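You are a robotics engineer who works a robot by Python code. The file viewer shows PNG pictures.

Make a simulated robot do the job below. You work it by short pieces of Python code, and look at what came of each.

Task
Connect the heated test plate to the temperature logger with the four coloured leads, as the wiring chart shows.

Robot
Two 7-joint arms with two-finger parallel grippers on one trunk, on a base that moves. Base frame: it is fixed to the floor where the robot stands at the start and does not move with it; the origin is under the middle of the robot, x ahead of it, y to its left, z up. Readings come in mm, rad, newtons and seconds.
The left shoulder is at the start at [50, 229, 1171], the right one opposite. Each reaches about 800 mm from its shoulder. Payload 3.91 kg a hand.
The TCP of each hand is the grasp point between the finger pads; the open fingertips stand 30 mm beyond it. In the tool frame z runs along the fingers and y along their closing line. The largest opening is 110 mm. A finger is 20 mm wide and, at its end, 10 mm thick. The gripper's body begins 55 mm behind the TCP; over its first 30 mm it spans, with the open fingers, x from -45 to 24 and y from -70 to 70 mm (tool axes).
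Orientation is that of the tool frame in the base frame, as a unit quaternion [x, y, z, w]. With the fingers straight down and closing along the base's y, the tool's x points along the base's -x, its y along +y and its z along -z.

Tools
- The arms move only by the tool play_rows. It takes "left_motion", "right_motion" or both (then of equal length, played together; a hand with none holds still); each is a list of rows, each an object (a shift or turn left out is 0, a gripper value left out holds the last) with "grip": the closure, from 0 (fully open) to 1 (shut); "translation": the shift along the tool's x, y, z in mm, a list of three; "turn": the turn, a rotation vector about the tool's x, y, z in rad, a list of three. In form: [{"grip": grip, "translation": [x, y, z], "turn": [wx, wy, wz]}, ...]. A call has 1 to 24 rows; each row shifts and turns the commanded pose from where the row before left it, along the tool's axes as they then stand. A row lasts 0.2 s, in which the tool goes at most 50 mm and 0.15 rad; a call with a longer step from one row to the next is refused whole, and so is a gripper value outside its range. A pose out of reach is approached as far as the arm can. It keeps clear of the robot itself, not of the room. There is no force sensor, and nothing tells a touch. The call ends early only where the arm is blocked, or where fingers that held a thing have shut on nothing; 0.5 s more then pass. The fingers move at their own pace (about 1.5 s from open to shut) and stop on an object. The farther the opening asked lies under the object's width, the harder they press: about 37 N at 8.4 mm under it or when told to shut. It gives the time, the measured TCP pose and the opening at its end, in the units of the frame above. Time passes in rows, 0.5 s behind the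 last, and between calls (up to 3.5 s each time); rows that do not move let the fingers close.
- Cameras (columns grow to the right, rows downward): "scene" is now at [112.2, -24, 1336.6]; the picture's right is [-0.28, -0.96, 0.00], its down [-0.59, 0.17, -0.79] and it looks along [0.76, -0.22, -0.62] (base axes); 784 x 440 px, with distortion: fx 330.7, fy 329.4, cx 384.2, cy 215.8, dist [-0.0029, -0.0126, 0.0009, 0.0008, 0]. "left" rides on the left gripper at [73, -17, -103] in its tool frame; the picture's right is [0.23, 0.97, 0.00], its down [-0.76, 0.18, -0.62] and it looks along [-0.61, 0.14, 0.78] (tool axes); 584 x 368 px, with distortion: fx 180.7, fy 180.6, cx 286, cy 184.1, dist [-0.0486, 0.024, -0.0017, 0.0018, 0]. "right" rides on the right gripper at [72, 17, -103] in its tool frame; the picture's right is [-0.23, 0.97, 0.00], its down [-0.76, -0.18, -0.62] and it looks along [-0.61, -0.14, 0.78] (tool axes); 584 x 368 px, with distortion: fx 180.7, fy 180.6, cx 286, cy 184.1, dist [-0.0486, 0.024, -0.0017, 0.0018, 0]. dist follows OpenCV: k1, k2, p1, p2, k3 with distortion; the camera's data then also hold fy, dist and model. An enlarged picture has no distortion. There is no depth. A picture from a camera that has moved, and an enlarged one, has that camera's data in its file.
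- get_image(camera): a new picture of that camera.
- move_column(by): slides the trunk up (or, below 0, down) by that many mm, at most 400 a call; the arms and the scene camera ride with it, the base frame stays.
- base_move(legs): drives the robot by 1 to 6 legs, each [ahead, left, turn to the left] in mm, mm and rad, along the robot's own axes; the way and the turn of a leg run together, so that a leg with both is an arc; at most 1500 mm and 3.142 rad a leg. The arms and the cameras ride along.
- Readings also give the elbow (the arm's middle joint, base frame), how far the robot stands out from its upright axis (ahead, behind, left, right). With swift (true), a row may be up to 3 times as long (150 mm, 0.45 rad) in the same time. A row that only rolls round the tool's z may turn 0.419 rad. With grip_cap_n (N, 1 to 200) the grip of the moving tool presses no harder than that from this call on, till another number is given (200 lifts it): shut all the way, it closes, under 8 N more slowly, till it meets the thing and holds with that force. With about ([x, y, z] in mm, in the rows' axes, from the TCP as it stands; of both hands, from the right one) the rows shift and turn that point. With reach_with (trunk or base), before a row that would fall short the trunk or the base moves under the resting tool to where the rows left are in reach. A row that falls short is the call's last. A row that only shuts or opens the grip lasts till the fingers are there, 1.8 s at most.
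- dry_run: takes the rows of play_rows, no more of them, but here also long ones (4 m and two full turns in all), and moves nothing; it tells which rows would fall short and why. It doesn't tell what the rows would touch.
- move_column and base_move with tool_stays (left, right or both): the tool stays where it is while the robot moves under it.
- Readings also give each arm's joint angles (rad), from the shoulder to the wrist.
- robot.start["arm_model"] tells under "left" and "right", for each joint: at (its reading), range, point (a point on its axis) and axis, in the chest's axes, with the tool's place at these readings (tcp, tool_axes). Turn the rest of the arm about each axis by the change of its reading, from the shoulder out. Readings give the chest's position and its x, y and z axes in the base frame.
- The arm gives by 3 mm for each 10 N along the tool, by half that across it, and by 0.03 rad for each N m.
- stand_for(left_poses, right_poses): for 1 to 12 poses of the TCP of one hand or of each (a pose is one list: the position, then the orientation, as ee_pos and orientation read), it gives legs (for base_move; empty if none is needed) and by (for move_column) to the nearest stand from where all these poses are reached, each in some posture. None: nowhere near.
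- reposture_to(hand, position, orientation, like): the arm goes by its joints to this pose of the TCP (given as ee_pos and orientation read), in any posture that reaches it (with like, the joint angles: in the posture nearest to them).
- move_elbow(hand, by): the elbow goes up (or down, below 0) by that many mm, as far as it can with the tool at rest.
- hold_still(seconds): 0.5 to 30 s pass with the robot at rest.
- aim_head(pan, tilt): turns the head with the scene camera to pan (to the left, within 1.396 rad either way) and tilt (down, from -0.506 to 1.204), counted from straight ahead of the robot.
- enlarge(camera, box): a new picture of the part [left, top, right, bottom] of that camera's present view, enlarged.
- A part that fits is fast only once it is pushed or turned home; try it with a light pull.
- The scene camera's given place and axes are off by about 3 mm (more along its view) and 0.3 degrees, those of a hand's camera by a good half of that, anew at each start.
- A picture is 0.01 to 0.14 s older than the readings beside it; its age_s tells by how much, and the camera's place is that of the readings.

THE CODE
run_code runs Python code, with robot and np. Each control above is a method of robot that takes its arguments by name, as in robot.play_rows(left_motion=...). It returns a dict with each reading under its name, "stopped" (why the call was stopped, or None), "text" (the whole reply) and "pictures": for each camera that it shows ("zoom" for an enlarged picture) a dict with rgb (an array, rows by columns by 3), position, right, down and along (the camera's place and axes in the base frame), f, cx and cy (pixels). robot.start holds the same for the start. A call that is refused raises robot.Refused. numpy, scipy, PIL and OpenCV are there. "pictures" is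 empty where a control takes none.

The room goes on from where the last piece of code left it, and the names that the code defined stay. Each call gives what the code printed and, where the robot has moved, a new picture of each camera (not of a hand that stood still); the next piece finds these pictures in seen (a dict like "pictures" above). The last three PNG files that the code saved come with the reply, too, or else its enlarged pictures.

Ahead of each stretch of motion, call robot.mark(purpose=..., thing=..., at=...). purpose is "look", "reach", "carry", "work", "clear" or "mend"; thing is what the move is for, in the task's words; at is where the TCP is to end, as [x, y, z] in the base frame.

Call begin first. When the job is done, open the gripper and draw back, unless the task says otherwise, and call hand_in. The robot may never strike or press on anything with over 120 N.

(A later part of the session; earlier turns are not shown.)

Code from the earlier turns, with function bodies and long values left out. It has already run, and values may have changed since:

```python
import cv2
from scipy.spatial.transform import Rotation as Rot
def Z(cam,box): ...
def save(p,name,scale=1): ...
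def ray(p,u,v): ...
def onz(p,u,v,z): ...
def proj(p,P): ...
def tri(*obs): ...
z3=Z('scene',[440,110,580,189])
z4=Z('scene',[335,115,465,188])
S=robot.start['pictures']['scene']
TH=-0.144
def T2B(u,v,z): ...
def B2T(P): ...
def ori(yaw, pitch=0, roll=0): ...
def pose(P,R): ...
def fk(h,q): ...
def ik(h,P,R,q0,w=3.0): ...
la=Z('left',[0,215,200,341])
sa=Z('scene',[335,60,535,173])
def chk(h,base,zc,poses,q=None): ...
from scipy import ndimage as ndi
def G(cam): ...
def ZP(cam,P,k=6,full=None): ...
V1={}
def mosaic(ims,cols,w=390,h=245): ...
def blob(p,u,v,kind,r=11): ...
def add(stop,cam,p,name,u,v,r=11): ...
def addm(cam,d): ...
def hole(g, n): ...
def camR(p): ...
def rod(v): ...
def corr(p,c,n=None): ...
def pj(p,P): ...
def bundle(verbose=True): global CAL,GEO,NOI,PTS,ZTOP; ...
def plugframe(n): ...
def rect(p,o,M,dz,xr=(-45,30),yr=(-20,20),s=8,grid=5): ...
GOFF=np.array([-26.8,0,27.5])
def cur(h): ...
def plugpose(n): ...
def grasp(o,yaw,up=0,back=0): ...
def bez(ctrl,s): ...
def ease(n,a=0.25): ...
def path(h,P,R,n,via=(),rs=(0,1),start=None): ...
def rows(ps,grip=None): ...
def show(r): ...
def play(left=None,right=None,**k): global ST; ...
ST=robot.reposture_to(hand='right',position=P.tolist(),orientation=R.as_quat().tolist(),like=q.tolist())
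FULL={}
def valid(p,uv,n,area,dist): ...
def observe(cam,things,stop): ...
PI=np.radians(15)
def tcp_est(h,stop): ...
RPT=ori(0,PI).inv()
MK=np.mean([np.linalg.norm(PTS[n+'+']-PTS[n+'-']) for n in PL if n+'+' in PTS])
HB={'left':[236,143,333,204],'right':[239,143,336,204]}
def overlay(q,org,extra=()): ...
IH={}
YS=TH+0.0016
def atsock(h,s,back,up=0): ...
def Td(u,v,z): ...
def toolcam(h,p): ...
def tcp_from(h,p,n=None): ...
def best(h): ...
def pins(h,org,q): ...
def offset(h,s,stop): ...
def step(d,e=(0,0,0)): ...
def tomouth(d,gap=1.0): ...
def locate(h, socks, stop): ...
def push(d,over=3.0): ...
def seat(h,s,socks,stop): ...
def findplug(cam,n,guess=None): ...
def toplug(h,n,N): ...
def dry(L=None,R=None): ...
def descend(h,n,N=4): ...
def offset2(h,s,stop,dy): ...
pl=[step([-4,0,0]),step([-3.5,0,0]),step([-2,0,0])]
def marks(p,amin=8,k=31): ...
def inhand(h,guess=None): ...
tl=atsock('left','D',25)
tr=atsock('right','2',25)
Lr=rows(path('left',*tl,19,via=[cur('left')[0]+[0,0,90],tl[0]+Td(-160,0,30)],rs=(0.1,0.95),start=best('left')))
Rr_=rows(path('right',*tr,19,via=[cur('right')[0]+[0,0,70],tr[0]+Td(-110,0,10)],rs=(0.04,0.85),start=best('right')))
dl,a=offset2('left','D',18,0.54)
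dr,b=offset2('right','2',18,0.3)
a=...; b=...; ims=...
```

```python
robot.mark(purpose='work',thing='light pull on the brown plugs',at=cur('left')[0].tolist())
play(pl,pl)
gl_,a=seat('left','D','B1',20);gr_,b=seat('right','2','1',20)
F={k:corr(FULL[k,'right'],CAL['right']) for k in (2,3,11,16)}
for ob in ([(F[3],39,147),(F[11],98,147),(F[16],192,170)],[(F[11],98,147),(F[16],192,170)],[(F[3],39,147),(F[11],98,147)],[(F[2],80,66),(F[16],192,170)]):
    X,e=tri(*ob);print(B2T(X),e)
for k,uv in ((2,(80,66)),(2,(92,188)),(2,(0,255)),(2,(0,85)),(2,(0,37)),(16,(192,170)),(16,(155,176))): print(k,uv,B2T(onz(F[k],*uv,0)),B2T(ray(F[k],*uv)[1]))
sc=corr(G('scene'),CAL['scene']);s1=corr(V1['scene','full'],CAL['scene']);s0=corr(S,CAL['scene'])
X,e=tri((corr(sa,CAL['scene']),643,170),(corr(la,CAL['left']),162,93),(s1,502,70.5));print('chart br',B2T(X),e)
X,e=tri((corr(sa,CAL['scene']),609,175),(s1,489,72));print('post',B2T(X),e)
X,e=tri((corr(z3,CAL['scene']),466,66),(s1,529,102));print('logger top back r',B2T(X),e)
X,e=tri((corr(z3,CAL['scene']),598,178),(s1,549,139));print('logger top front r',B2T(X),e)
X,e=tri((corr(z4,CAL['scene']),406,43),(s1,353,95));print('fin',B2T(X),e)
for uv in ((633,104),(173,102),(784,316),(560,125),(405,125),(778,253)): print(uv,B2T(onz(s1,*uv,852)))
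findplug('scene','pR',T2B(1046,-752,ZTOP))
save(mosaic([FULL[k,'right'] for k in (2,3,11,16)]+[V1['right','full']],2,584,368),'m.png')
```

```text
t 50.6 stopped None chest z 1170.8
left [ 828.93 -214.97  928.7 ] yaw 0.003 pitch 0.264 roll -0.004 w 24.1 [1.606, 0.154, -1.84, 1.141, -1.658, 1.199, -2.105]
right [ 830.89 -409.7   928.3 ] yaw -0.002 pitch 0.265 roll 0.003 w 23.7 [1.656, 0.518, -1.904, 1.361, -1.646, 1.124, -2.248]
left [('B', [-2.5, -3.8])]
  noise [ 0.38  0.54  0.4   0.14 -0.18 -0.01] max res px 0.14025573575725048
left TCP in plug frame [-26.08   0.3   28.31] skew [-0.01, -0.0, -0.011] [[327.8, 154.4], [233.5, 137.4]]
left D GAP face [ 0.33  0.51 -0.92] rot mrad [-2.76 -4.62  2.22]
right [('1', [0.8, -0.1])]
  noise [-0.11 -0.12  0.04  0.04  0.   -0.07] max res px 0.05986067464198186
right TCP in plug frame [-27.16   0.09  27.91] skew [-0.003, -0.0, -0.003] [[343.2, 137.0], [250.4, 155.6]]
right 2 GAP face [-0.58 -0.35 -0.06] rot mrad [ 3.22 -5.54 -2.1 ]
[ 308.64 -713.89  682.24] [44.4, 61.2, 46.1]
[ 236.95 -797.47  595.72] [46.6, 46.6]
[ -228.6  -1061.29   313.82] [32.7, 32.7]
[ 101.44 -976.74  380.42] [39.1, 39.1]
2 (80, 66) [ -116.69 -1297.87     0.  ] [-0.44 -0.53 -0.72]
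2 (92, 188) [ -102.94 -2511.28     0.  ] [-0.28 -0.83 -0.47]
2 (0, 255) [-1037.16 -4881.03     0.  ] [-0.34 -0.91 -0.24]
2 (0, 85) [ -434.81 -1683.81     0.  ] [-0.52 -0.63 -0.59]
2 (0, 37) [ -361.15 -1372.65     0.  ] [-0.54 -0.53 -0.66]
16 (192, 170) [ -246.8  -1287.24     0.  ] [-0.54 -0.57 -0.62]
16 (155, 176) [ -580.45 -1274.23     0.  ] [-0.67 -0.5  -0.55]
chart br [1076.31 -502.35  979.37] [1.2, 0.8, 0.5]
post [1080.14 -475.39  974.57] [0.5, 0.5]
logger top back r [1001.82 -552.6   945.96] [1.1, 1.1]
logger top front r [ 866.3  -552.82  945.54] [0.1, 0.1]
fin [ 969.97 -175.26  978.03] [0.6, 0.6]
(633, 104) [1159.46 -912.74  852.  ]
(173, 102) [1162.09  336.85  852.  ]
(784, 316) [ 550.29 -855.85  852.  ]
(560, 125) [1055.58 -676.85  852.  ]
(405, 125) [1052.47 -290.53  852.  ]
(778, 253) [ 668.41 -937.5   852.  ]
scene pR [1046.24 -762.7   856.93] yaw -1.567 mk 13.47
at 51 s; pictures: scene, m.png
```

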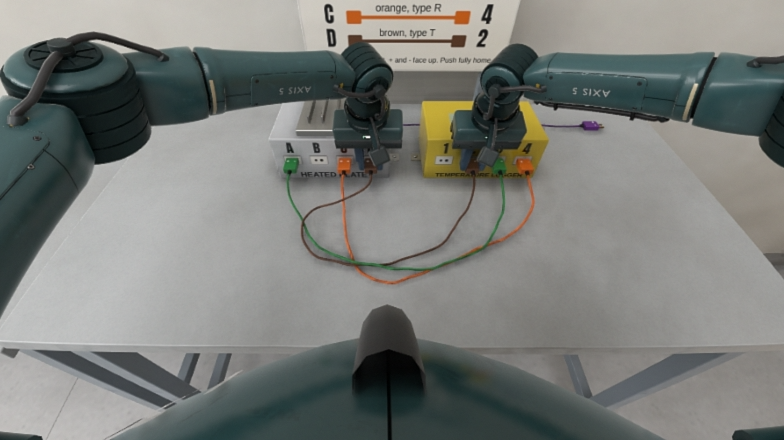

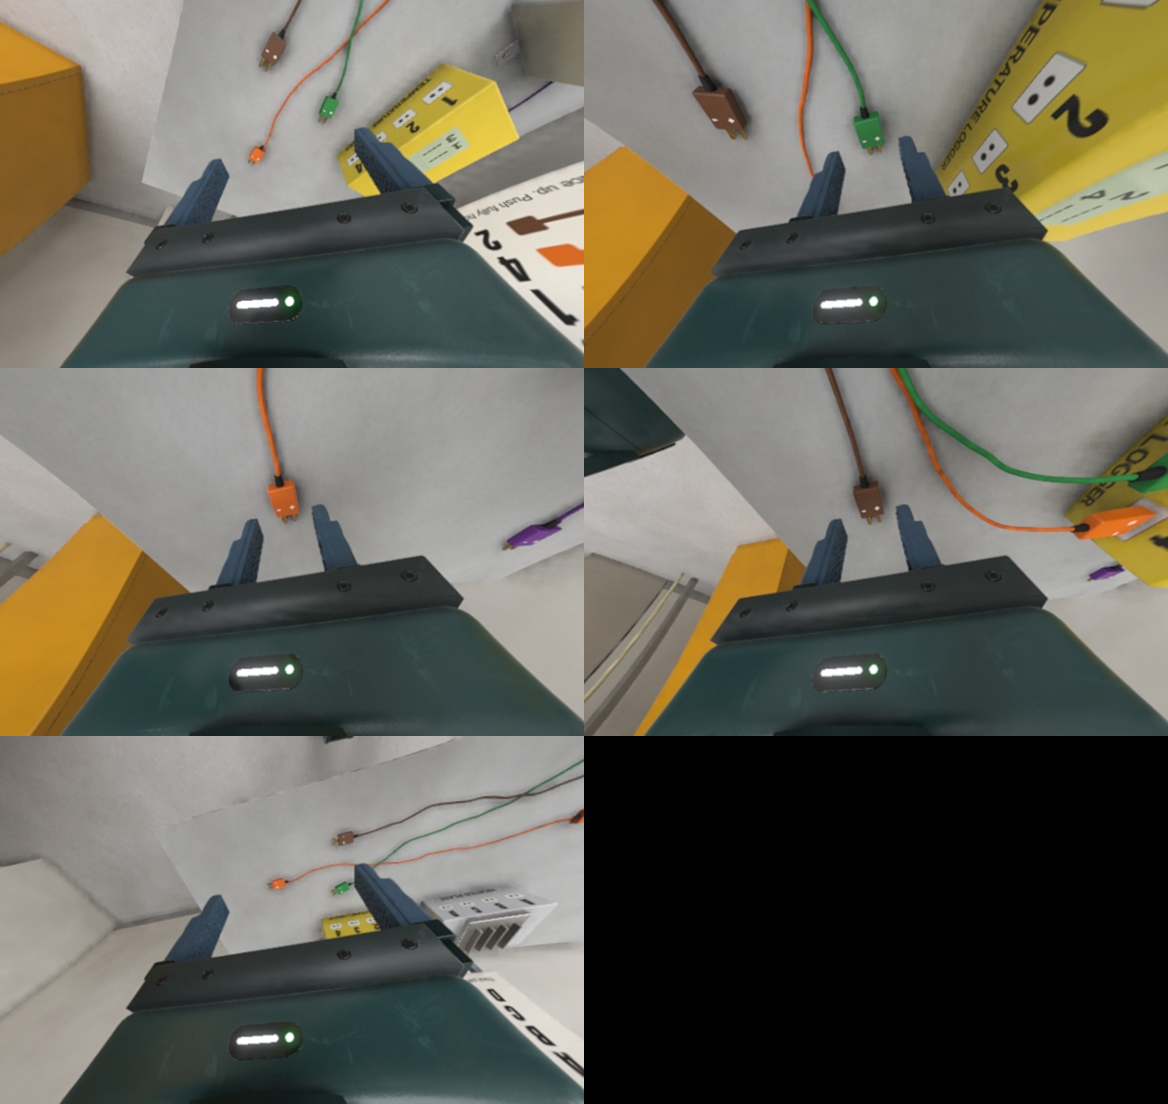

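```python
def basepose():
    c=B2T(ST['chest position']);ax=ST['chest axes'][0];return c[0],c[1],np.arctan2(ax[1],ax[0])-TH
def rel(x,y,z,yaw,pitch,b=None):
    u,v,hd=b or basepose();return T2B(u+x*np.cos(hd)-y*np.sin(hd),v+x*np.sin(hd)+y*np.cos(hd),z),ori(TH+hd+yaw,pitch)
def leg(u,v,hd):
    u0,v0,h0=basepose();t=hd-h0;a=-(h0+t/2);d=np.array([u-u0,v-v0])/np.sinc(t/2/np.pi)
    return [float(d[0]*np.cos(a)-d[1]*np.sin(a)),float(d[0]*np.sin(a)+d[1]*np.cos(a)),float(t)]
print(basepose(),leg(305,-540,0.7))
chk('right',(305,-540,0.7),1171,[('ride',(945,-524,1130,0.35,0.1)),('pre',(1046,-731,925,-1.567,PI)),('g',(1046,-736,884,-1.567,PI)),('lift',(1020,-800,950,-1.567,PI))],q=ST['right_joint angles'])
chk('left',(290,-540,-0.25),1171,[('tail',(800,-730,925,0.6,PI)),('tail',(800,-730,884,0.6,PI)),('tail',(850,-730,884,0.8,PI))],q=ST['left_joint angles'])
chk('right',(290,-540,-0.25),1171,[('a',(520,-1270,950,-2.5,PI)),('b',(350,-1180,950,-2.6,PI)),('c',(250,-1100,950,-2.6,PI))],q=[1.6,1.2,-2,1,-1.6,1.4,-1])
tl=rel(450,60,1030,0.5,PI);tr=rel(500,-400,1130,-0.35,0.1)
def lift():
    return rows(path('left',*tl,12,via=[cur('left')[0]+Td(-10,0,80)],rs=(0.2,1),start=best('left'))),rows(path('right',*tr,12,via=[cur('right')[0]+Td(-10,0,90),cur('right')[0]+Td(-20,0,150)],rs=(0.15,1),start=best('right')))
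if dry(*lift()):
    robot.mark(purpose='clear',thing='brown plugs in D and 2',at=tr[0].tolist())
    play([{'grip':0.6}],[{'grip':0.6}]);play(*lift())
def seated(socks):
    f=corr(G('scene'),CAL['scene']);ims=[]
    for s in socks:
        p=corr(ZP('scene',hole(GEO,s),full=f),CAL['scene']);ims.append(p)
    return ims
def gapcheck(p,socks,ref):
    # shift from a free socket's holes, then plug marks on the plane of the plug tops
    e=np.mean([blob(p,*pj(p,hole(GEO,ref+k)),'d')[0]-pj(p,hole(GEO,ref+k)) for k in 'nk'],0);Rs=Rot.from_euler('z',YS)
    for s in socks:
        o=hole(GEO,s);ms=[onz(p,*(blob(p,*(pj(p,o+Rs.apply([-11,y,6.4]))+e),'w',r=9)[0]-e),o[2]+6.4) for y in (MK/2,-MK/2)]
        print(s,Rs.inv().apply(np.mean(ms,0)-o))
a,b=seated('C2');gapcheck(a,'ACD','B');gapcheck(b,'234','1')
```

```text
(np.float64(238.3111634066105), np.float64(-242.81482532124716), np.float64(0.003531374424167122)) [-40.6074728161259, -308.15585201674935, 0.6964686255758328]
right ride [ 2.07  1.04 -1.81  1.44 -1.42  1.72 -2.41] 0.0 [ 775. -780. 1249.]
right pre [ 1.68  1.15 -2.    0.97 -1.57  1.45 -1.05] 0.0 [ 778. -800. 1178.]
right g [ 1.56  1.12 -1.99  0.92 -1.55  1.36 -1.06] 0.0 [ 781. -794. 1161.]
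right lift [ 1.73  1.38 -1.91  1.14 -1.7   1.54 -1.1 ] 0.0 [ 744. -863. 1177.]
left tail [ 1.58 -0.18 -1.85  0.91 -1.63  1.45 -1.18] 0.0 [ 669. -478. 1169.]
left tail [ 1.5  -0.2  -1.88  0.86 -1.68  1.4  -1.18] 0.0 [ 664. -483. 1144.]
left tail [ 1.38 -0.37 -1.59  0.35 -1.94  1.47 -1.33] 5.1 [ 630. -526. 1116.]
right a [ 1.73  1.3  -1.94  1.08 -1.67  1.52 -1.11] 0.0 [  307. -1084.  1180.]
right b [ 1.67  1.95 -1.76  1.86 -1.83  1.66 -0.88] 0.0 [  116. -1037.  1157.]
right c [ 1.57  2.37 -1.71  2.24 -1.86  1.62 -0.91] 0.0 [  23. -946. 1169.]
max turn 0.066 shift 37.8
every row is in reach
t 51.4 stopped None chest z 1171.2
left [ 827.94 -213.7   929.4 ] yaw 0.005 pitch 0.268 roll -0.004 w 43.6 [1.606, 0.157, -1.841, 1.15, -1.662, 1.197, -2.1]
right [ 828.25 -408.88  927.9 ] yaw -0.004 pitch 0.259 roll 0.003 w 44.1 [1.656, 0.52, -1.904, 1.365, -1.641, 1.129, -2.25]
t 54.4 stopped None chest z 1170.8
left [ 686.47 -180.96 1031.3 ] yaw 0.499 pitch 0.261 roll 0.002 w 43.6 [1.895, 0.375, -1.803, 1.812, -1.55, 1.48, -1.234]
right [ 741.08 -640.48 1131.4 ] yaw -0.345 pitch 0.098 roll -0.002 w 44.1 [2.098, 1.023, -1.859, 1.417, -1.396, 1.703, -2.424]
A [-11.91  -0.43   6.4 ]
C [-12.04  -0.41   6.4 ]
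D [-12.04  -0.6    6.4 ]
2 [-10.47  -0.32   6.4 ]
3 [-10.26  -0.38   6.4 ]
4 [-10.52  -0.28   6.4 ]
at 54 s; pictures: scene, right, left, 321_zoom.png, 322_zoom.png
```

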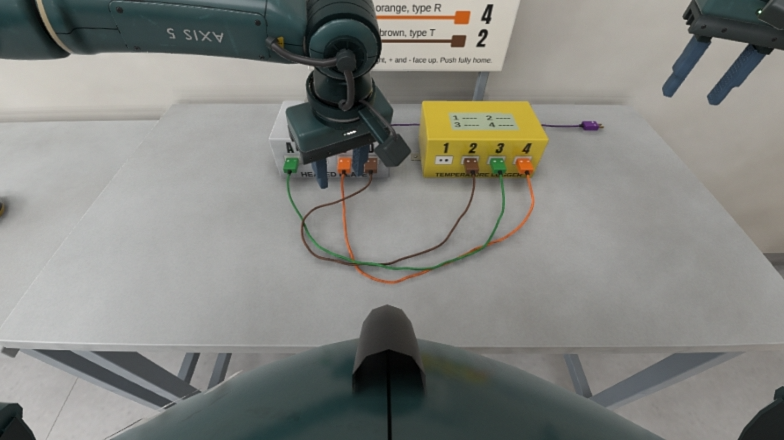

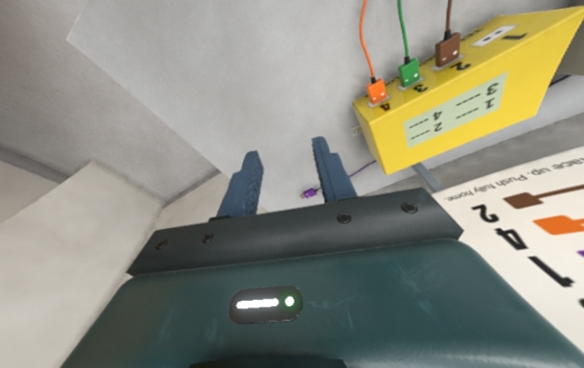

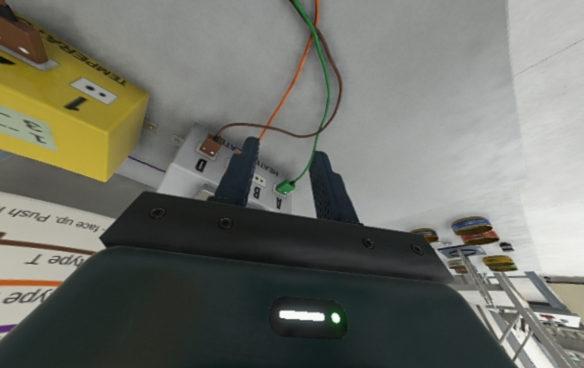

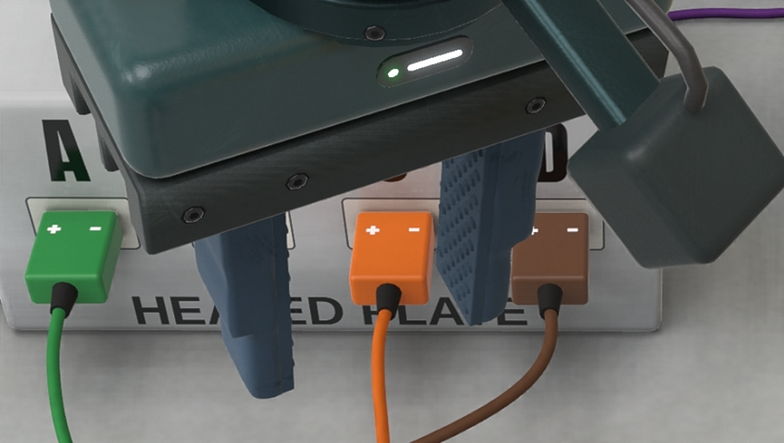

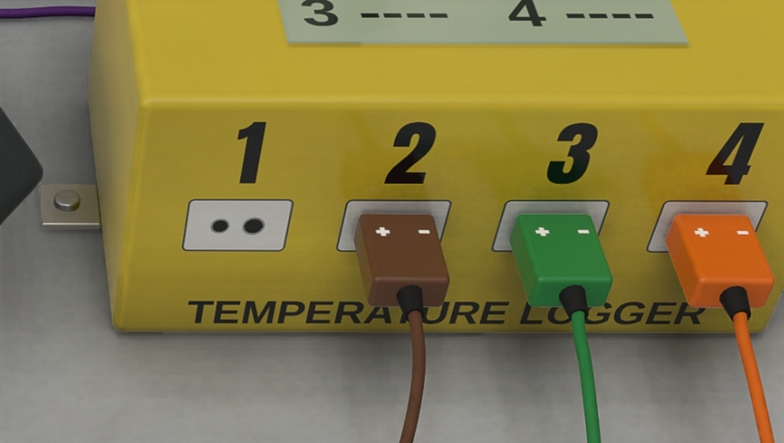

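```python
robot.mark(purpose='reach',thing='purple lead, free plug behind the logger',at=grasp(*plugpose('pR'))[0].tolist())
ST=robot.base_move(legs=[leg(305,-545,0.69)]);show(ST);print(basepose(),ST['stands out'])
f=corr(G('right'),CAL['right']);FULL[21,'right']=f
a=ZP('right',T2B(1060,-465,855),k=4,full=f);b=ZP('right',T2B(1050,-100,860),k=6,full=f)
save(mosaic([a,b],2,584,368),'m.png')
```

```text
t 57.8 stopped None chest z 1170.2
left [ 613.36 -207.02 1031.1 ] yaw 1.196 pitch 0.256 roll 0.002 w 43.6 [1.894, 0.374, -1.801, 1.806, -1.545, 1.484, -1.234]
right [ 946.4  -526.84 1132.3 ] yaw 0.347 pitch 0.098 roll -0.002 w 44.1 [2.096, 1.023, -1.859, 1.417, -1.396, 1.703, -2.424]
(np.float64(302.94679586144366), np.float64(-541.5311707346907), np.float64(0.6921369844242213)) [545.0, 295.0, 383.0, 547.0]
at 58 s; pictures: scene, right, left, m.png
```

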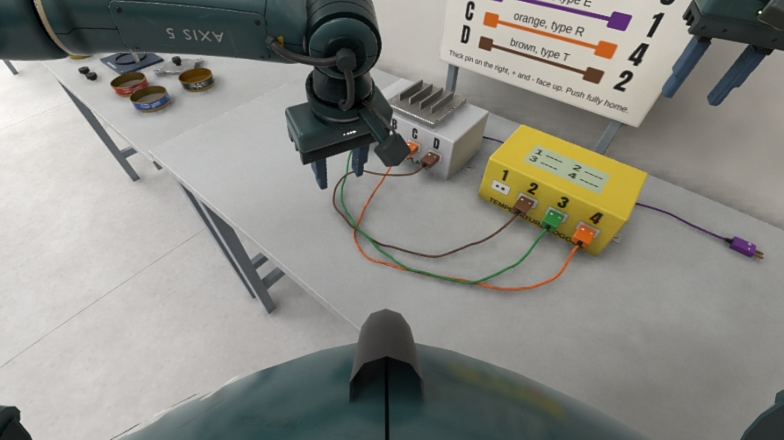

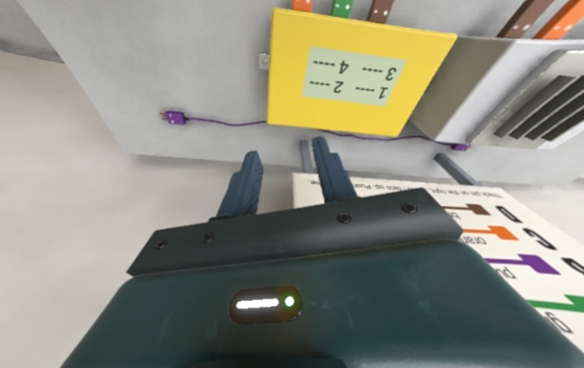

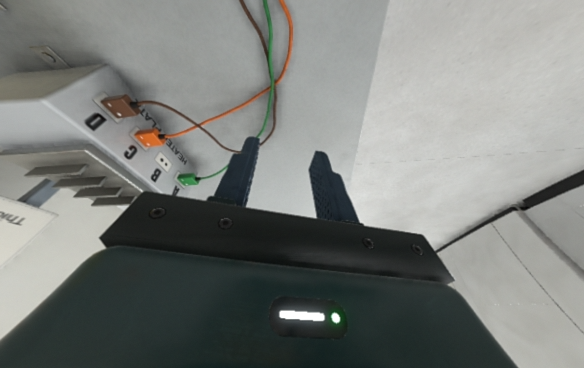

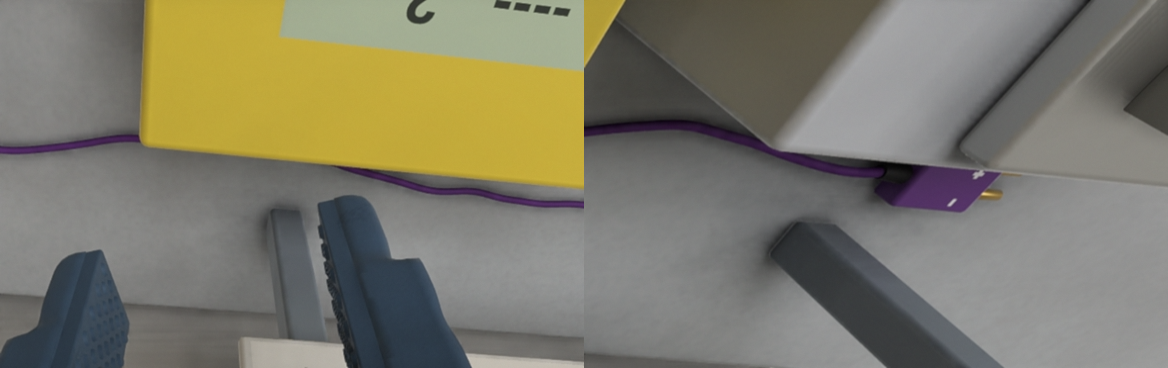

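```python
findplug('right','pR');findplug('scene','pR')
g=grasp(*plugpose('pR'),up=40,back=5)
Rr_=rows(path('right',*g,18,via=[T2B(1000,-730,1090)],rs=(0,0.99),start=best('right')))
if dry(R=Rr_):
    play(right=Rr_);a=findplug('right','pR')
```

```text
right pR [1046.14 -763.17  856.93] yaw -1.567 mk 13.44
scene pR [1044.79 -763.34  856.93] yaw -1.568 mk 13.44
max turn 0.137 shift 23.6
every row is in reach
t 61.9 stopped None chest z 1170.0
left [ 613.58 -207.19 1031.  ] yaw 1.196 pitch 0.256 roll 0.002 w 43.6 [1.897, 0.374, -1.799, 1.805, -1.541, 1.485, -1.236]
right [1044.78 -731.44  923.7 ] yaw -1.568 pitch 0.261 roll 0.001 w 44.1 [1.71, 1.122, -2.07, 0.962, -1.536, 1.429, -1.045]
right pR [1045.92 -764.04  856.93] yaw -1.567 mk 13.51
at 62 s; pictures: scene, right, 330_zoom.png, 332_zoom.png, 337_zoom.png
```

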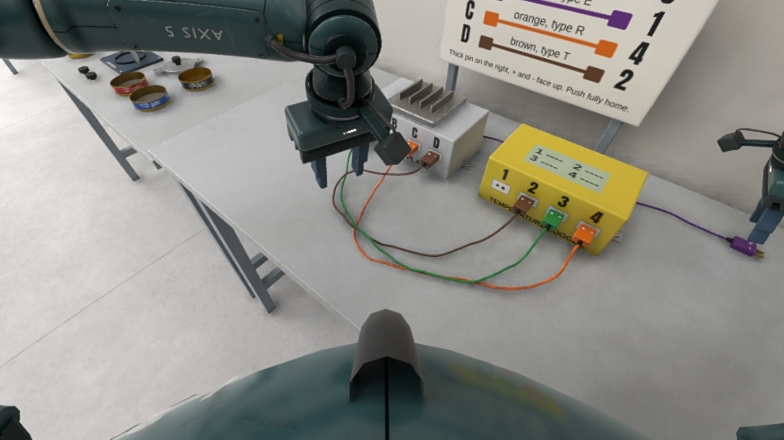

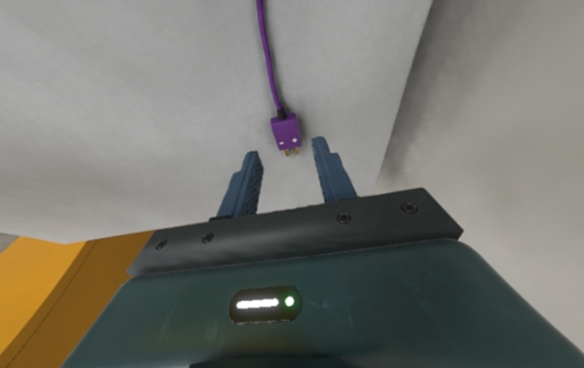

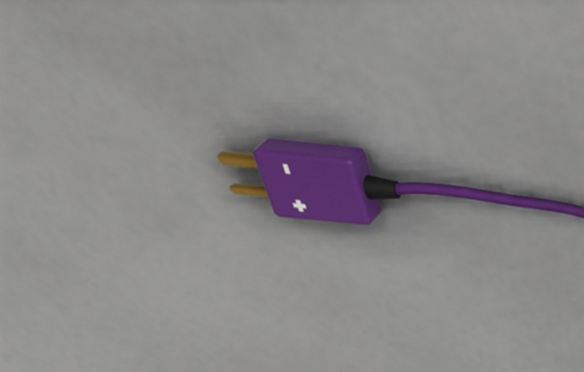

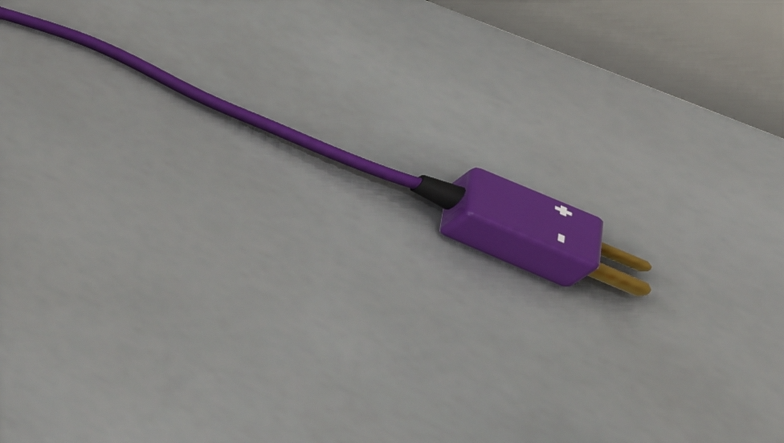

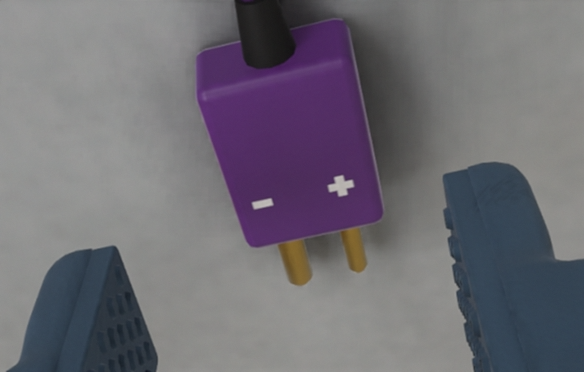

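```python
play(right=descend('right','pR'))
IH['right'],q=inhand('right');assert np.linalg.norm(RPT.inv().apply(-IH['right'])-GOFF)<4 and 22.5<ST['right_grip_width']<25
tr=rel(365,-540,985,-2.2,PI);print(B2T(tr[0]))
chk('right',basepose(),1171,[('a',(*B2T(tr[0]),-2.2+basepose()[2],PI))],q=ST['right_joint angles'])
Rr_=rows(path('right',*tr,8,via=[cur('right')[0]+Td(-5,-5,60)],start=best('right')))
if dry(R=Rr_):
    robot.mark(purpose='carry',thing='purple lead, out from behind the logger',at=rel(365,-540,985,0,0,b=(303,-541,-0.55))[0].tolist())
    play(right=Rr_)
    a=Z('scene',[580,130,784,280])
```

```text
right descend [  1.11  -5.91 -39.13]
t 63.7 stopped None chest z 1170.0
left [ 613.6  -207.29 1031.1 ] yaw 1.196 pitch 0.256 roll 0.002 w 43.6 [1.897, 0.374, -1.799, 1.805, -1.541, 1.485, -1.236]
right [1045.44 -738.82  884.7 ] yaw -1.570 pitch 0.262 roll 0.002 w 23.7 [1.607, 1.103, -2.065, 0.909, -1.504, 1.34, -1.063]
right TCP in plug frame [-26.36   0.08  28.95] skew [-0.007, -0.0, -0.008] [[341.5, 127.4], [248.8, 146.8]]
[ 929.41 -724.08  985.  ]
right a [ 1.85  1.48 -1.88  1.68 -1.73  1.73 -0.77] 0.0 [ 720. -893. 1178.]
max turn 0.010 shift 25.6
every row is in reach
t 65.8 stopped None chest z 1170.7
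left [ 613.6  -207.29 1031.1 ] yaw 1.196 pitch 0.256 roll 0.002 w 43.6 [1.894, 0.374, -1.801, 1.806, -1.545, 1.484, -1.236]
right [ 931.11 -723.17  985.2 ] yaw -1.508 pitch 0.264 roll 0.002 w 23.7 [1.983, 1.473, -2.025, 1.669, -1.719, 1.714, -0.763]
at 66 s; pictures: scene, right, 341_zoom.png, 345_zoom.png
```

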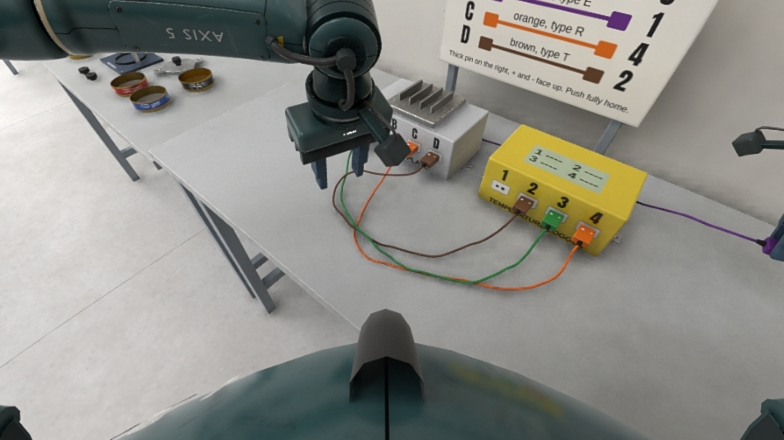

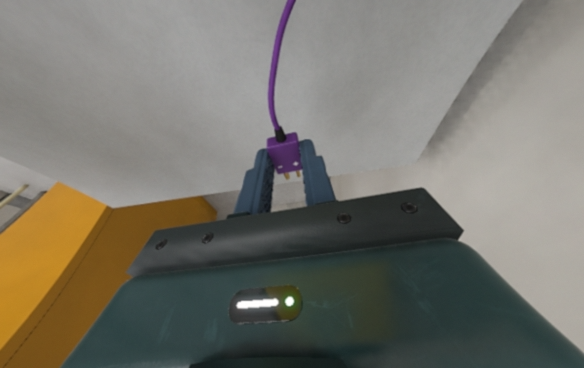

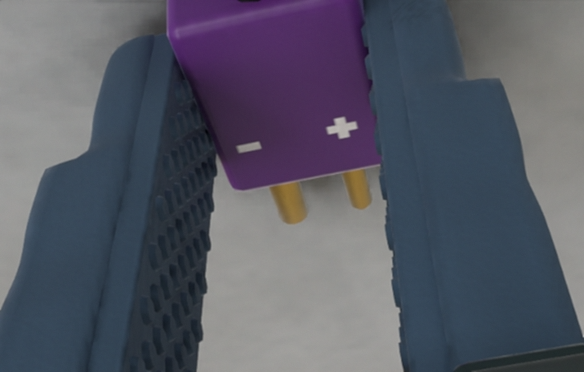

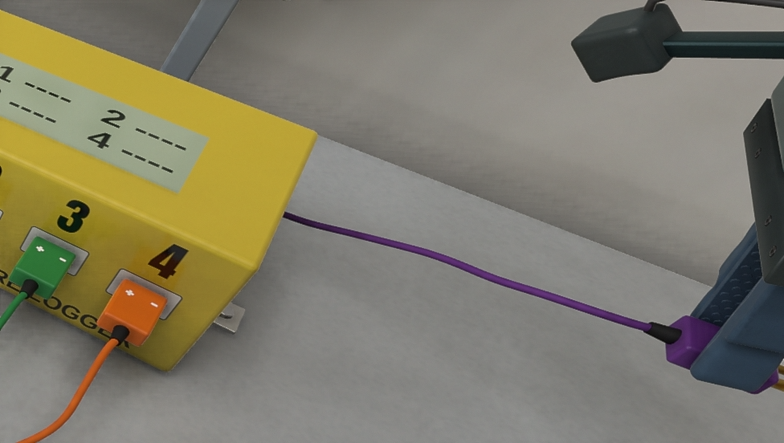

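```python
ST=robot.base_move(legs=[[0,0,-0.85]]);show(ST);print(basepose())
f=corr(G('scene'),CAL['scene']);a=ZP('scene',T2B(970,-610,860),k=4,full=f)
f=corr(G('left'),CAL['left']);b=ZP('left',T2B(970,-610,860),k=4,full=f)
IH['right'],q=inhand('right')
```

```text
t 68.3 stopped None chest z 1170.7
left [ 758.43 -551.77 1031.3 ] yaw 0.346 pitch 0.256 roll 0.002 w 43.6 [1.895, 0.372, -1.801, 1.805, -1.545, 1.484, -1.234]
right [  582.46 -1130.52   984.1 ] yaw -2.353 pitch 0.263 roll 0.001 w 23.7 [1.981, 1.475, -2.026, 1.67, -1.719, 1.712, -0.763]
(np.float64(304.13288873982003), np.float64(-540.6518620949829), np.float64(-0.15463127576851218))
right TCP in plug frame [-26.44   0.07  29.03] skew [-0.01, -0.0, -0.011] [[341.6, 127.2], [249.0, 146.9]]
at 68 s; pictures: scene, right, left, 349_zoom.png, 351_zoom.png, 352_zoom.png
```

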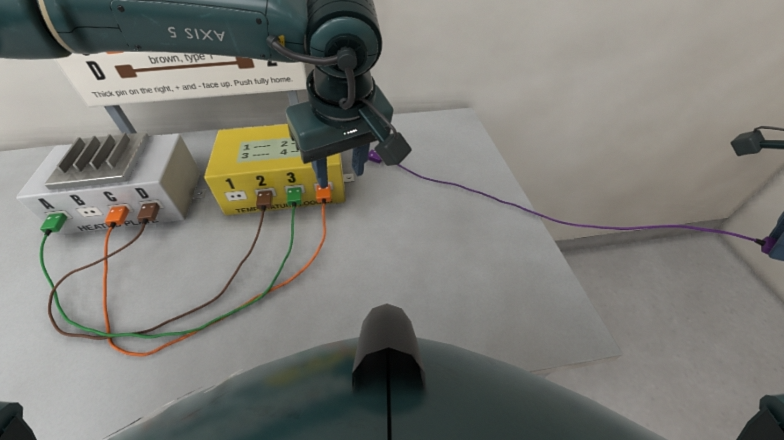

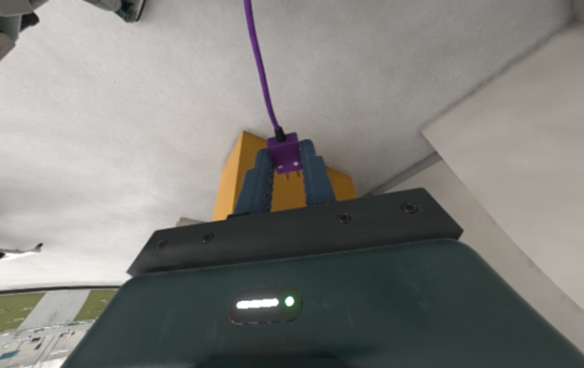

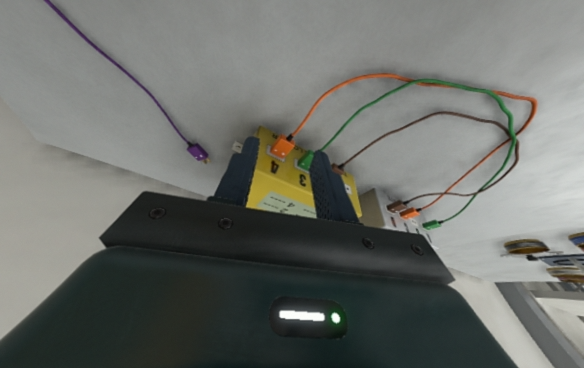

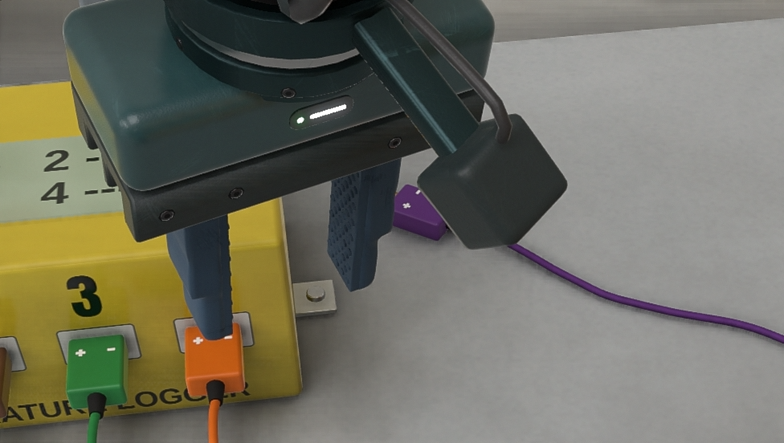

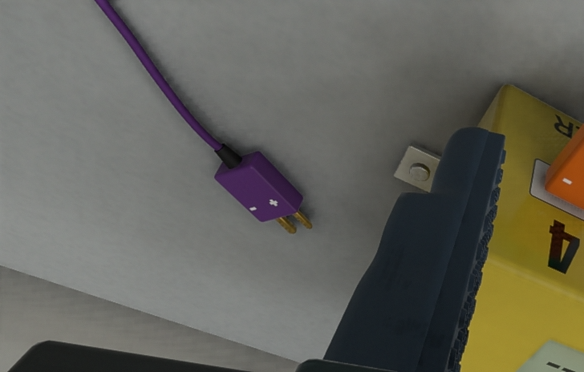

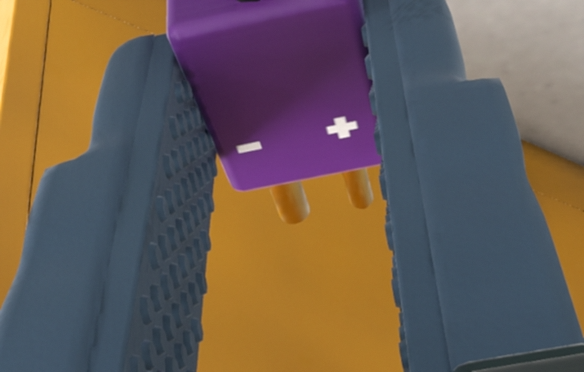

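```python
fl=corr(G('left'),CAL['left']);findplug('left','pL',onz(fl,200,155,ZTOP))
for uv in ((187,141),(150,93),(100,52)): print(B2T(onz(fl,*uv,853)))
o,y=plugpose('pL');T0=B2T(o)[:2]-17*np.array([np.cos(y-TH),np.sin(y-TH)]);H0=B2T(cur('right')[0])[:2];Ln=np.linalg.norm(T0-H0);print(T0,Ln)
bu,bv,bh=basepose()
for turn in (-0.35,-0.42,-0.5,-0.58):
    T=T0.copy()
    for t in np.linspace(0,turn,100):
        H=np.array([bu,bv])+Rot.from_euler('z',t).as_matrix()[:2,:2]@(H0-[bu,bv]);d=T-H;T=H+d/np.linalg.norm(d)*Ln
    yaw=np.arctan2(d[1],d[0]);print(turn,'H',H,'T',T,yaw)
    chk('left',(bu,bv,bh+turn),1171,[('tail',(T[0]-8,T[1]-7,884,yaw,PI))],q=ST['left_joint angles'])
```

```text
left pL [ 993.54 -613.28  856.93] yaw 0.931 mk 13.45
[ 969.19 -650.64  853.  ]
[ 902.06 -714.09  853.  ]
[ 878.08 -768.36  853.  ]
[ 983.39 -626.92] 643.7036170169446
-0.35 H [  363.32 -1190.19] T [ 849.36 -768.15] 0.7150390713751775
left tail [ 1.52 -0.   -1.91  0.86 -1.61  1.41 -1.03] 0.0 [ 720. -531. 1149.]
-0.42 H [  317.75 -1192.74] T [ 821.13 -791.55] 0.6729038877453783
left tail [ 1.54  0.06 -1.92  0.99 -1.62  1.41 -0.93] 0.0 [ 730. -545. 1155.]
-0.5 H [  265.59 -1191.74] T [ 788.4  -816.21] 0.6229118939027171
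left tail [ 1.56  0.11 -1.93  1.11 -1.62  1.42 -0.84] 0.0 [ 739. -566. 1161.]
-0.58 H [  213.68 -1186.58] T [ 755.23 -838.61] 0.5711173256210467
left tail [ 1.57  0.15 -1.94  1.21 -1.62  1.42 -0.75] 0.0 [ 743. -590. 1165.]
at 68 s; pictures: 356_zoom.png
```

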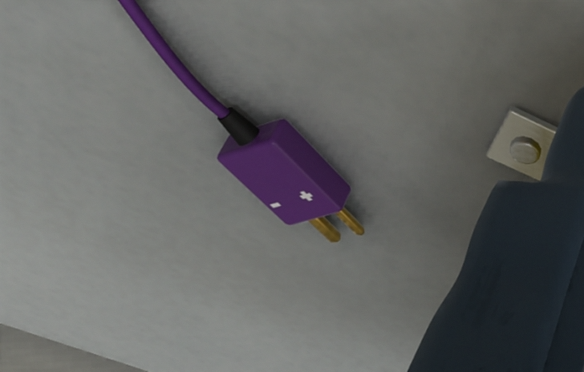

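```python
ST=robot.base_move(legs=[[0,0,-0.36]]);show(ST);print(basepose())
a=findplug('left','pL',T2B(850,-768,ZTOP))
```

```text
t 70.0 stopped None chest z 1170.7
left [ 726.12 -710.15 1031.9 ] yaw -0.012 pitch 0.255 roll 0.002 w 43.6 [1.895, 0.374, -1.801, 1.806, -1.545, 1.484, -1.234]
right [  358.57 -1192.69   984.8 ] yaw -2.712 pitch 0.266 roll 0.002 w 23.7 [1.981, 1.473, -2.026, 1.67, -1.719, 1.714, -0.761]
(np.float64(304.4010831405328), np.float64(-540.4108812587607), np.float64(-0.5133418859123119))
left pL [ 858.51 -780.17  856.93] yaw 0.780 mk 13.46
at 70 s; pictures: scene, right, left, 359_zoom.png
```

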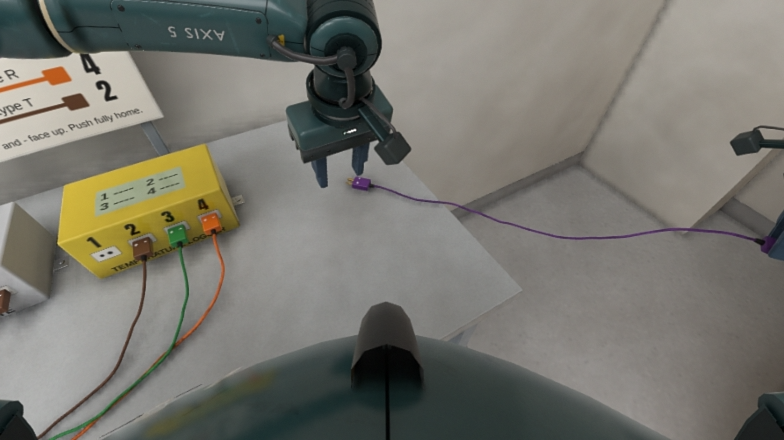

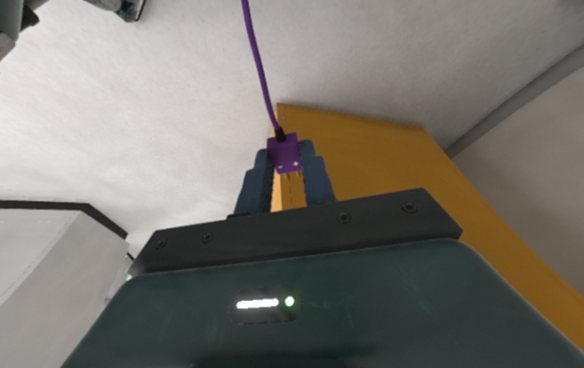

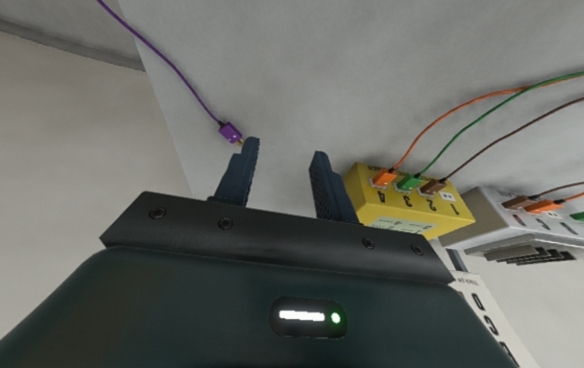

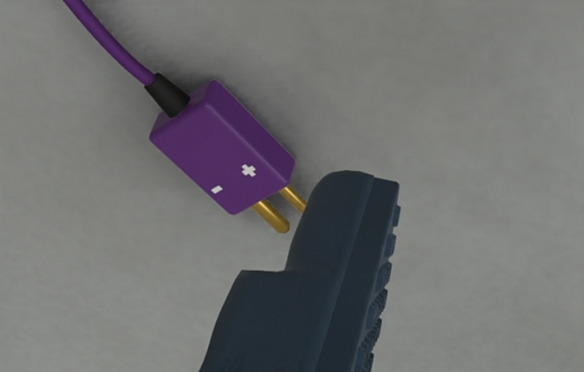

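```python
findplug('scene','pL')
g=grasp(*plugpose('pL'),up=40,back=5)
Lr=rows(path('left',*g,9,via=[g[0]+[0,0,50]],rs=(0,0.97),start=best('left')))
if dry(L=Lr+[step([5,0,-40])]):
    robot.mark(purpose='reach',thing='purple lead, plate end',at=grasp(*plugpose('pL'))[0].tolist())
    play(left=Lr);a=findplug('left','pL')
```

```text
scene pL [ 860.37 -781.55  856.93] yaw 0.781 mk 13.43
max turn 0.115 shift 40.3
every row is in reach
t 72.3 stopped None chest z 1170.7
left [ 837.52 -804.54  923.8 ] yaw 0.782 pitch 0.264 roll -0.001 w 43.6 [1.573, -0.103, -1.899, 0.7, -1.546, 1.494, -1.035]
right [  357.53 -1191.83   984.4 ] yaw -2.714 pitch 0.264 roll 0.001 w 23.7 [1.981, 1.473, -2.026, 1.67, -1.719, 1.714, -0.761]
left pL [ 860.02 -780.03  856.93] yaw 0.785 mk 13.55
at 72 s; pictures: scene, left, 362_zoom.png, 367_zoom.png
```

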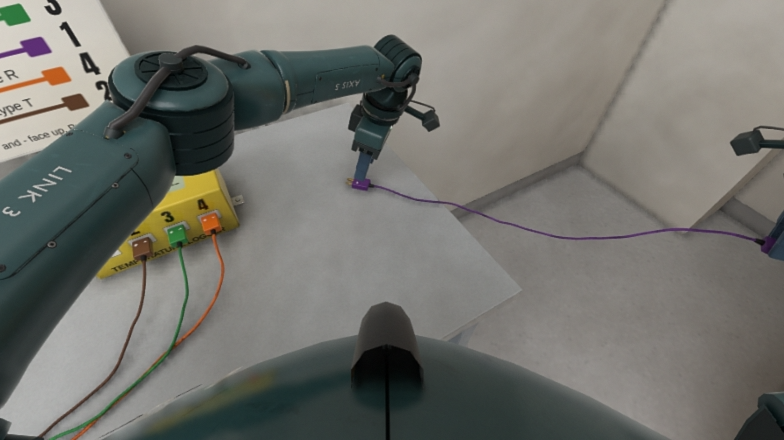

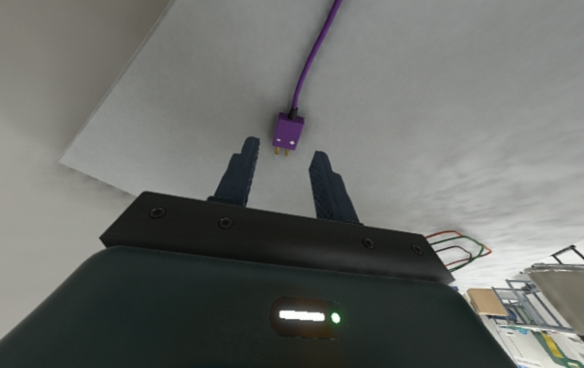

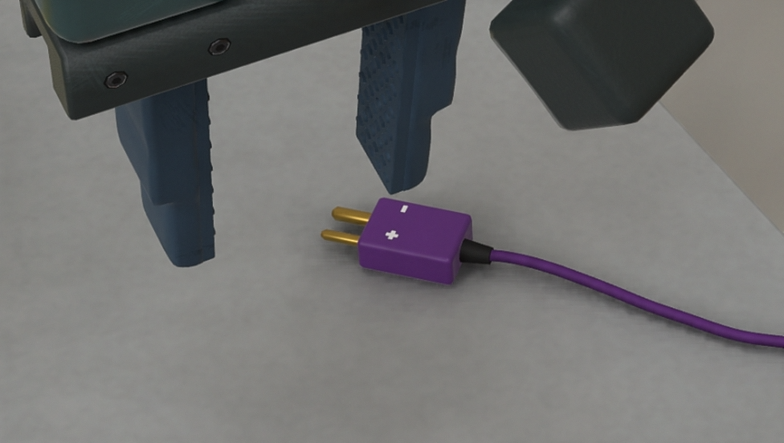

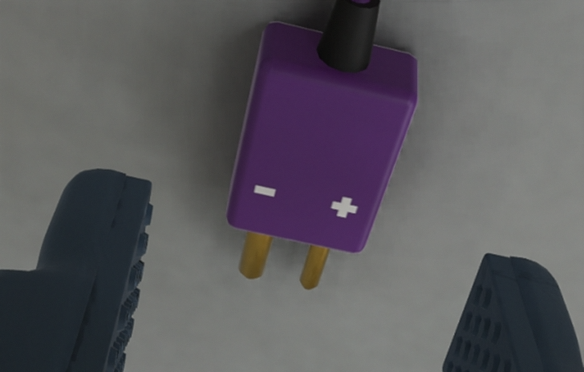

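```python
play(left=descend('left','pL'))
IH['left'],q=inhand('left');assert np.linalg.norm(RPT.inv().apply(-IH['left'])-GOFF)<4 and 22.5<ST['left_grip_width']<25
tl=rel(470,135,1130,0.15,PI);tr=rel(470,-150,1130,-0.3,PI)
pa=path('left',*tl,18,via=[cur('left')[0]+[-10,-5,200]],rs=(0.1,1),start=best('left'))
pb=path('right',*tr,18,via=[rel(430,-450,1130,0,0)[0]],rs=(0,1),start=best('right'))
print([int(np.linalg.norm(a[0]-b[0])) for a,b in zip(pa,pb)])
Lr,Rr_=rows(pa),rows(pb)
if dry(Lr,Rr_) and max(np.linalg.norm(a[0]-b[0]) for a,b in zip(pa,pb))<632:
    robot.mark(purpose='carry',thing='purple lead to plate B and logger 1',at=atsock('left','B',25)[0].tolist())
    play(Lr,Rr_)
```

```text
left descend [  2.56   3.81 -39.21]
t 74.2 stopped None chest z 1170.7
left [ 838.96 -801.2   887.4 ] yaw 0.780 pitch 0.256 roll 0.000 w 23.9 [1.501, -0.112, -1.918, 0.661, -1.571, 1.431, -1.047]
right [  357.53 -1191.83   984.4 ] yaw -2.714 pitch 0.264 roll 0.001 w 23.7 [1.981, 1.473, -2.026, 1.67, -1.719, 1.714, -0.761]
left TCP in plug frame [-27.65   0.35  28.41] skew [-0.008, -0.0, -0.009] [[324.8, 161.1], [231.3, 144.1]]
[628, 624, 616, 602, 582, 556, 529, 501, 473, 445, 418, 392, 368, 345, 323, 307, 295, 288, 285]
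max turn 0.134 shift 31.6
every row is in reach
t 78.4 stopped None chest z 1170.3
left [ 778.73 -654.83 1128.5 ] yaw -0.358 pitch 0.264 roll 0.006 w 23.9 [2.018, 0.627, -1.674, 1.806, -1.44, 1.583, -1.822]
right [ 639.86 -900.6  1130.3 ] yaw -0.814 pitch 0.263 roll -0.001 w 23.7 [2.04, 0.639, -1.698, 1.801, -1.431, 1.607, -1.702]
at 78 s; pictures: scene, right, left, 371_zoom.png
```

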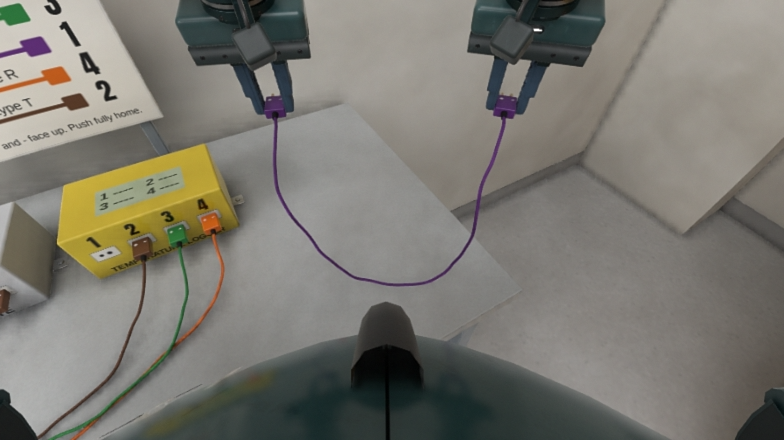

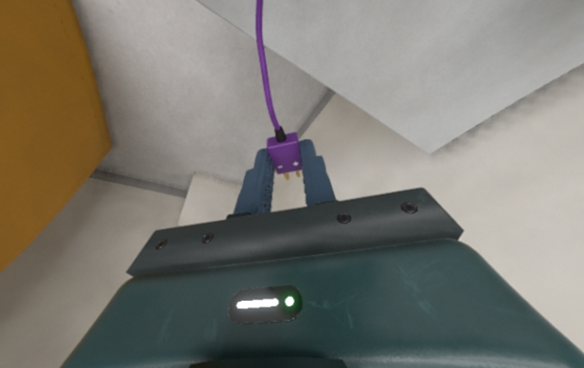

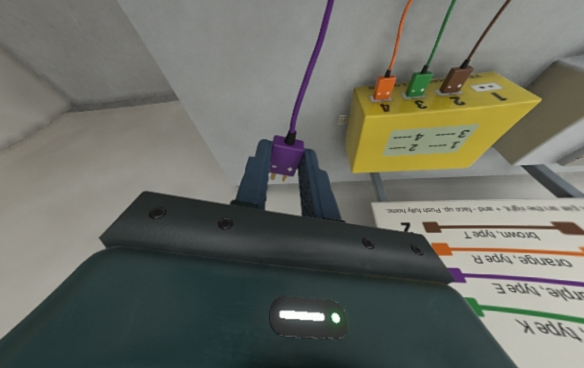

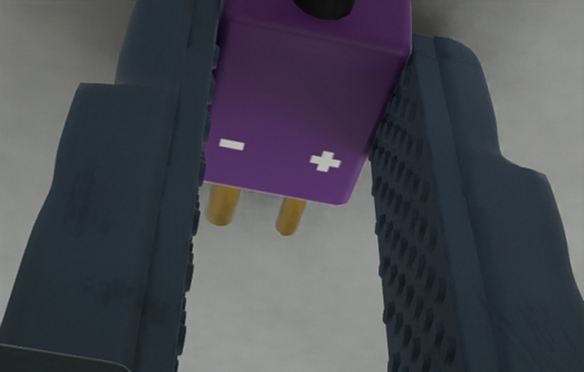

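```python
ST=robot.base_move(legs=[leg(240,-232,0.0)]);show(ST);print(basepose())
for h in ('left','right'): IH[h],q=inhand(h)
locate('left','B1',23);locate('right','B1',23)
a=Z('scene',[250,130,560,304])
```

```text
t 82.1 stopped None chest z 1170.1
left [ 710.65 -101.67 1127.7 ] yaw 0.142 pitch 0.261 roll -0.004 w 23.9 [2.016, 0.634, -1.672, 1.81, -1.438, 1.578, -1.829]
right [ 709.29 -384.29 1130.3 ] yaw -0.307 pitch 0.262 roll -0.004 w 23.7 [2.04, 0.641, -1.698, 1.803, -1.431, 1.607, -1.702]
(np.float64(241.98223754389812), np.float64(-233.2894269212569), np.float64(-0.007881448730784446))
left TCP in plug frame [-27.71   0.31  28.45] skew [-0.009, -0.0, -0.01] [[325.0, 161.1], [231.6, 144.3]]
right TCP in plug frame [-26.01   0.11  28.67] skew [-0.004, -0.0, -0.004] [[341.1, 127.5], [248.0, 146.5]]
left [('B', [-3.5, 0.8])]
  noise [-0.29  0.9  -0.29  0.5   0.32  0.36] max res px 0.060741974261304676
right [('1', [-2.1, -2.2])]
  noise [ 0.66  0.19  0.36  0.08 -0.57  0.15] max res px 0.07636858434648275
at 83 s; pictures: scene, right, left, 384_zoom.png, 385_zoom.png, 386_zoom.png
```

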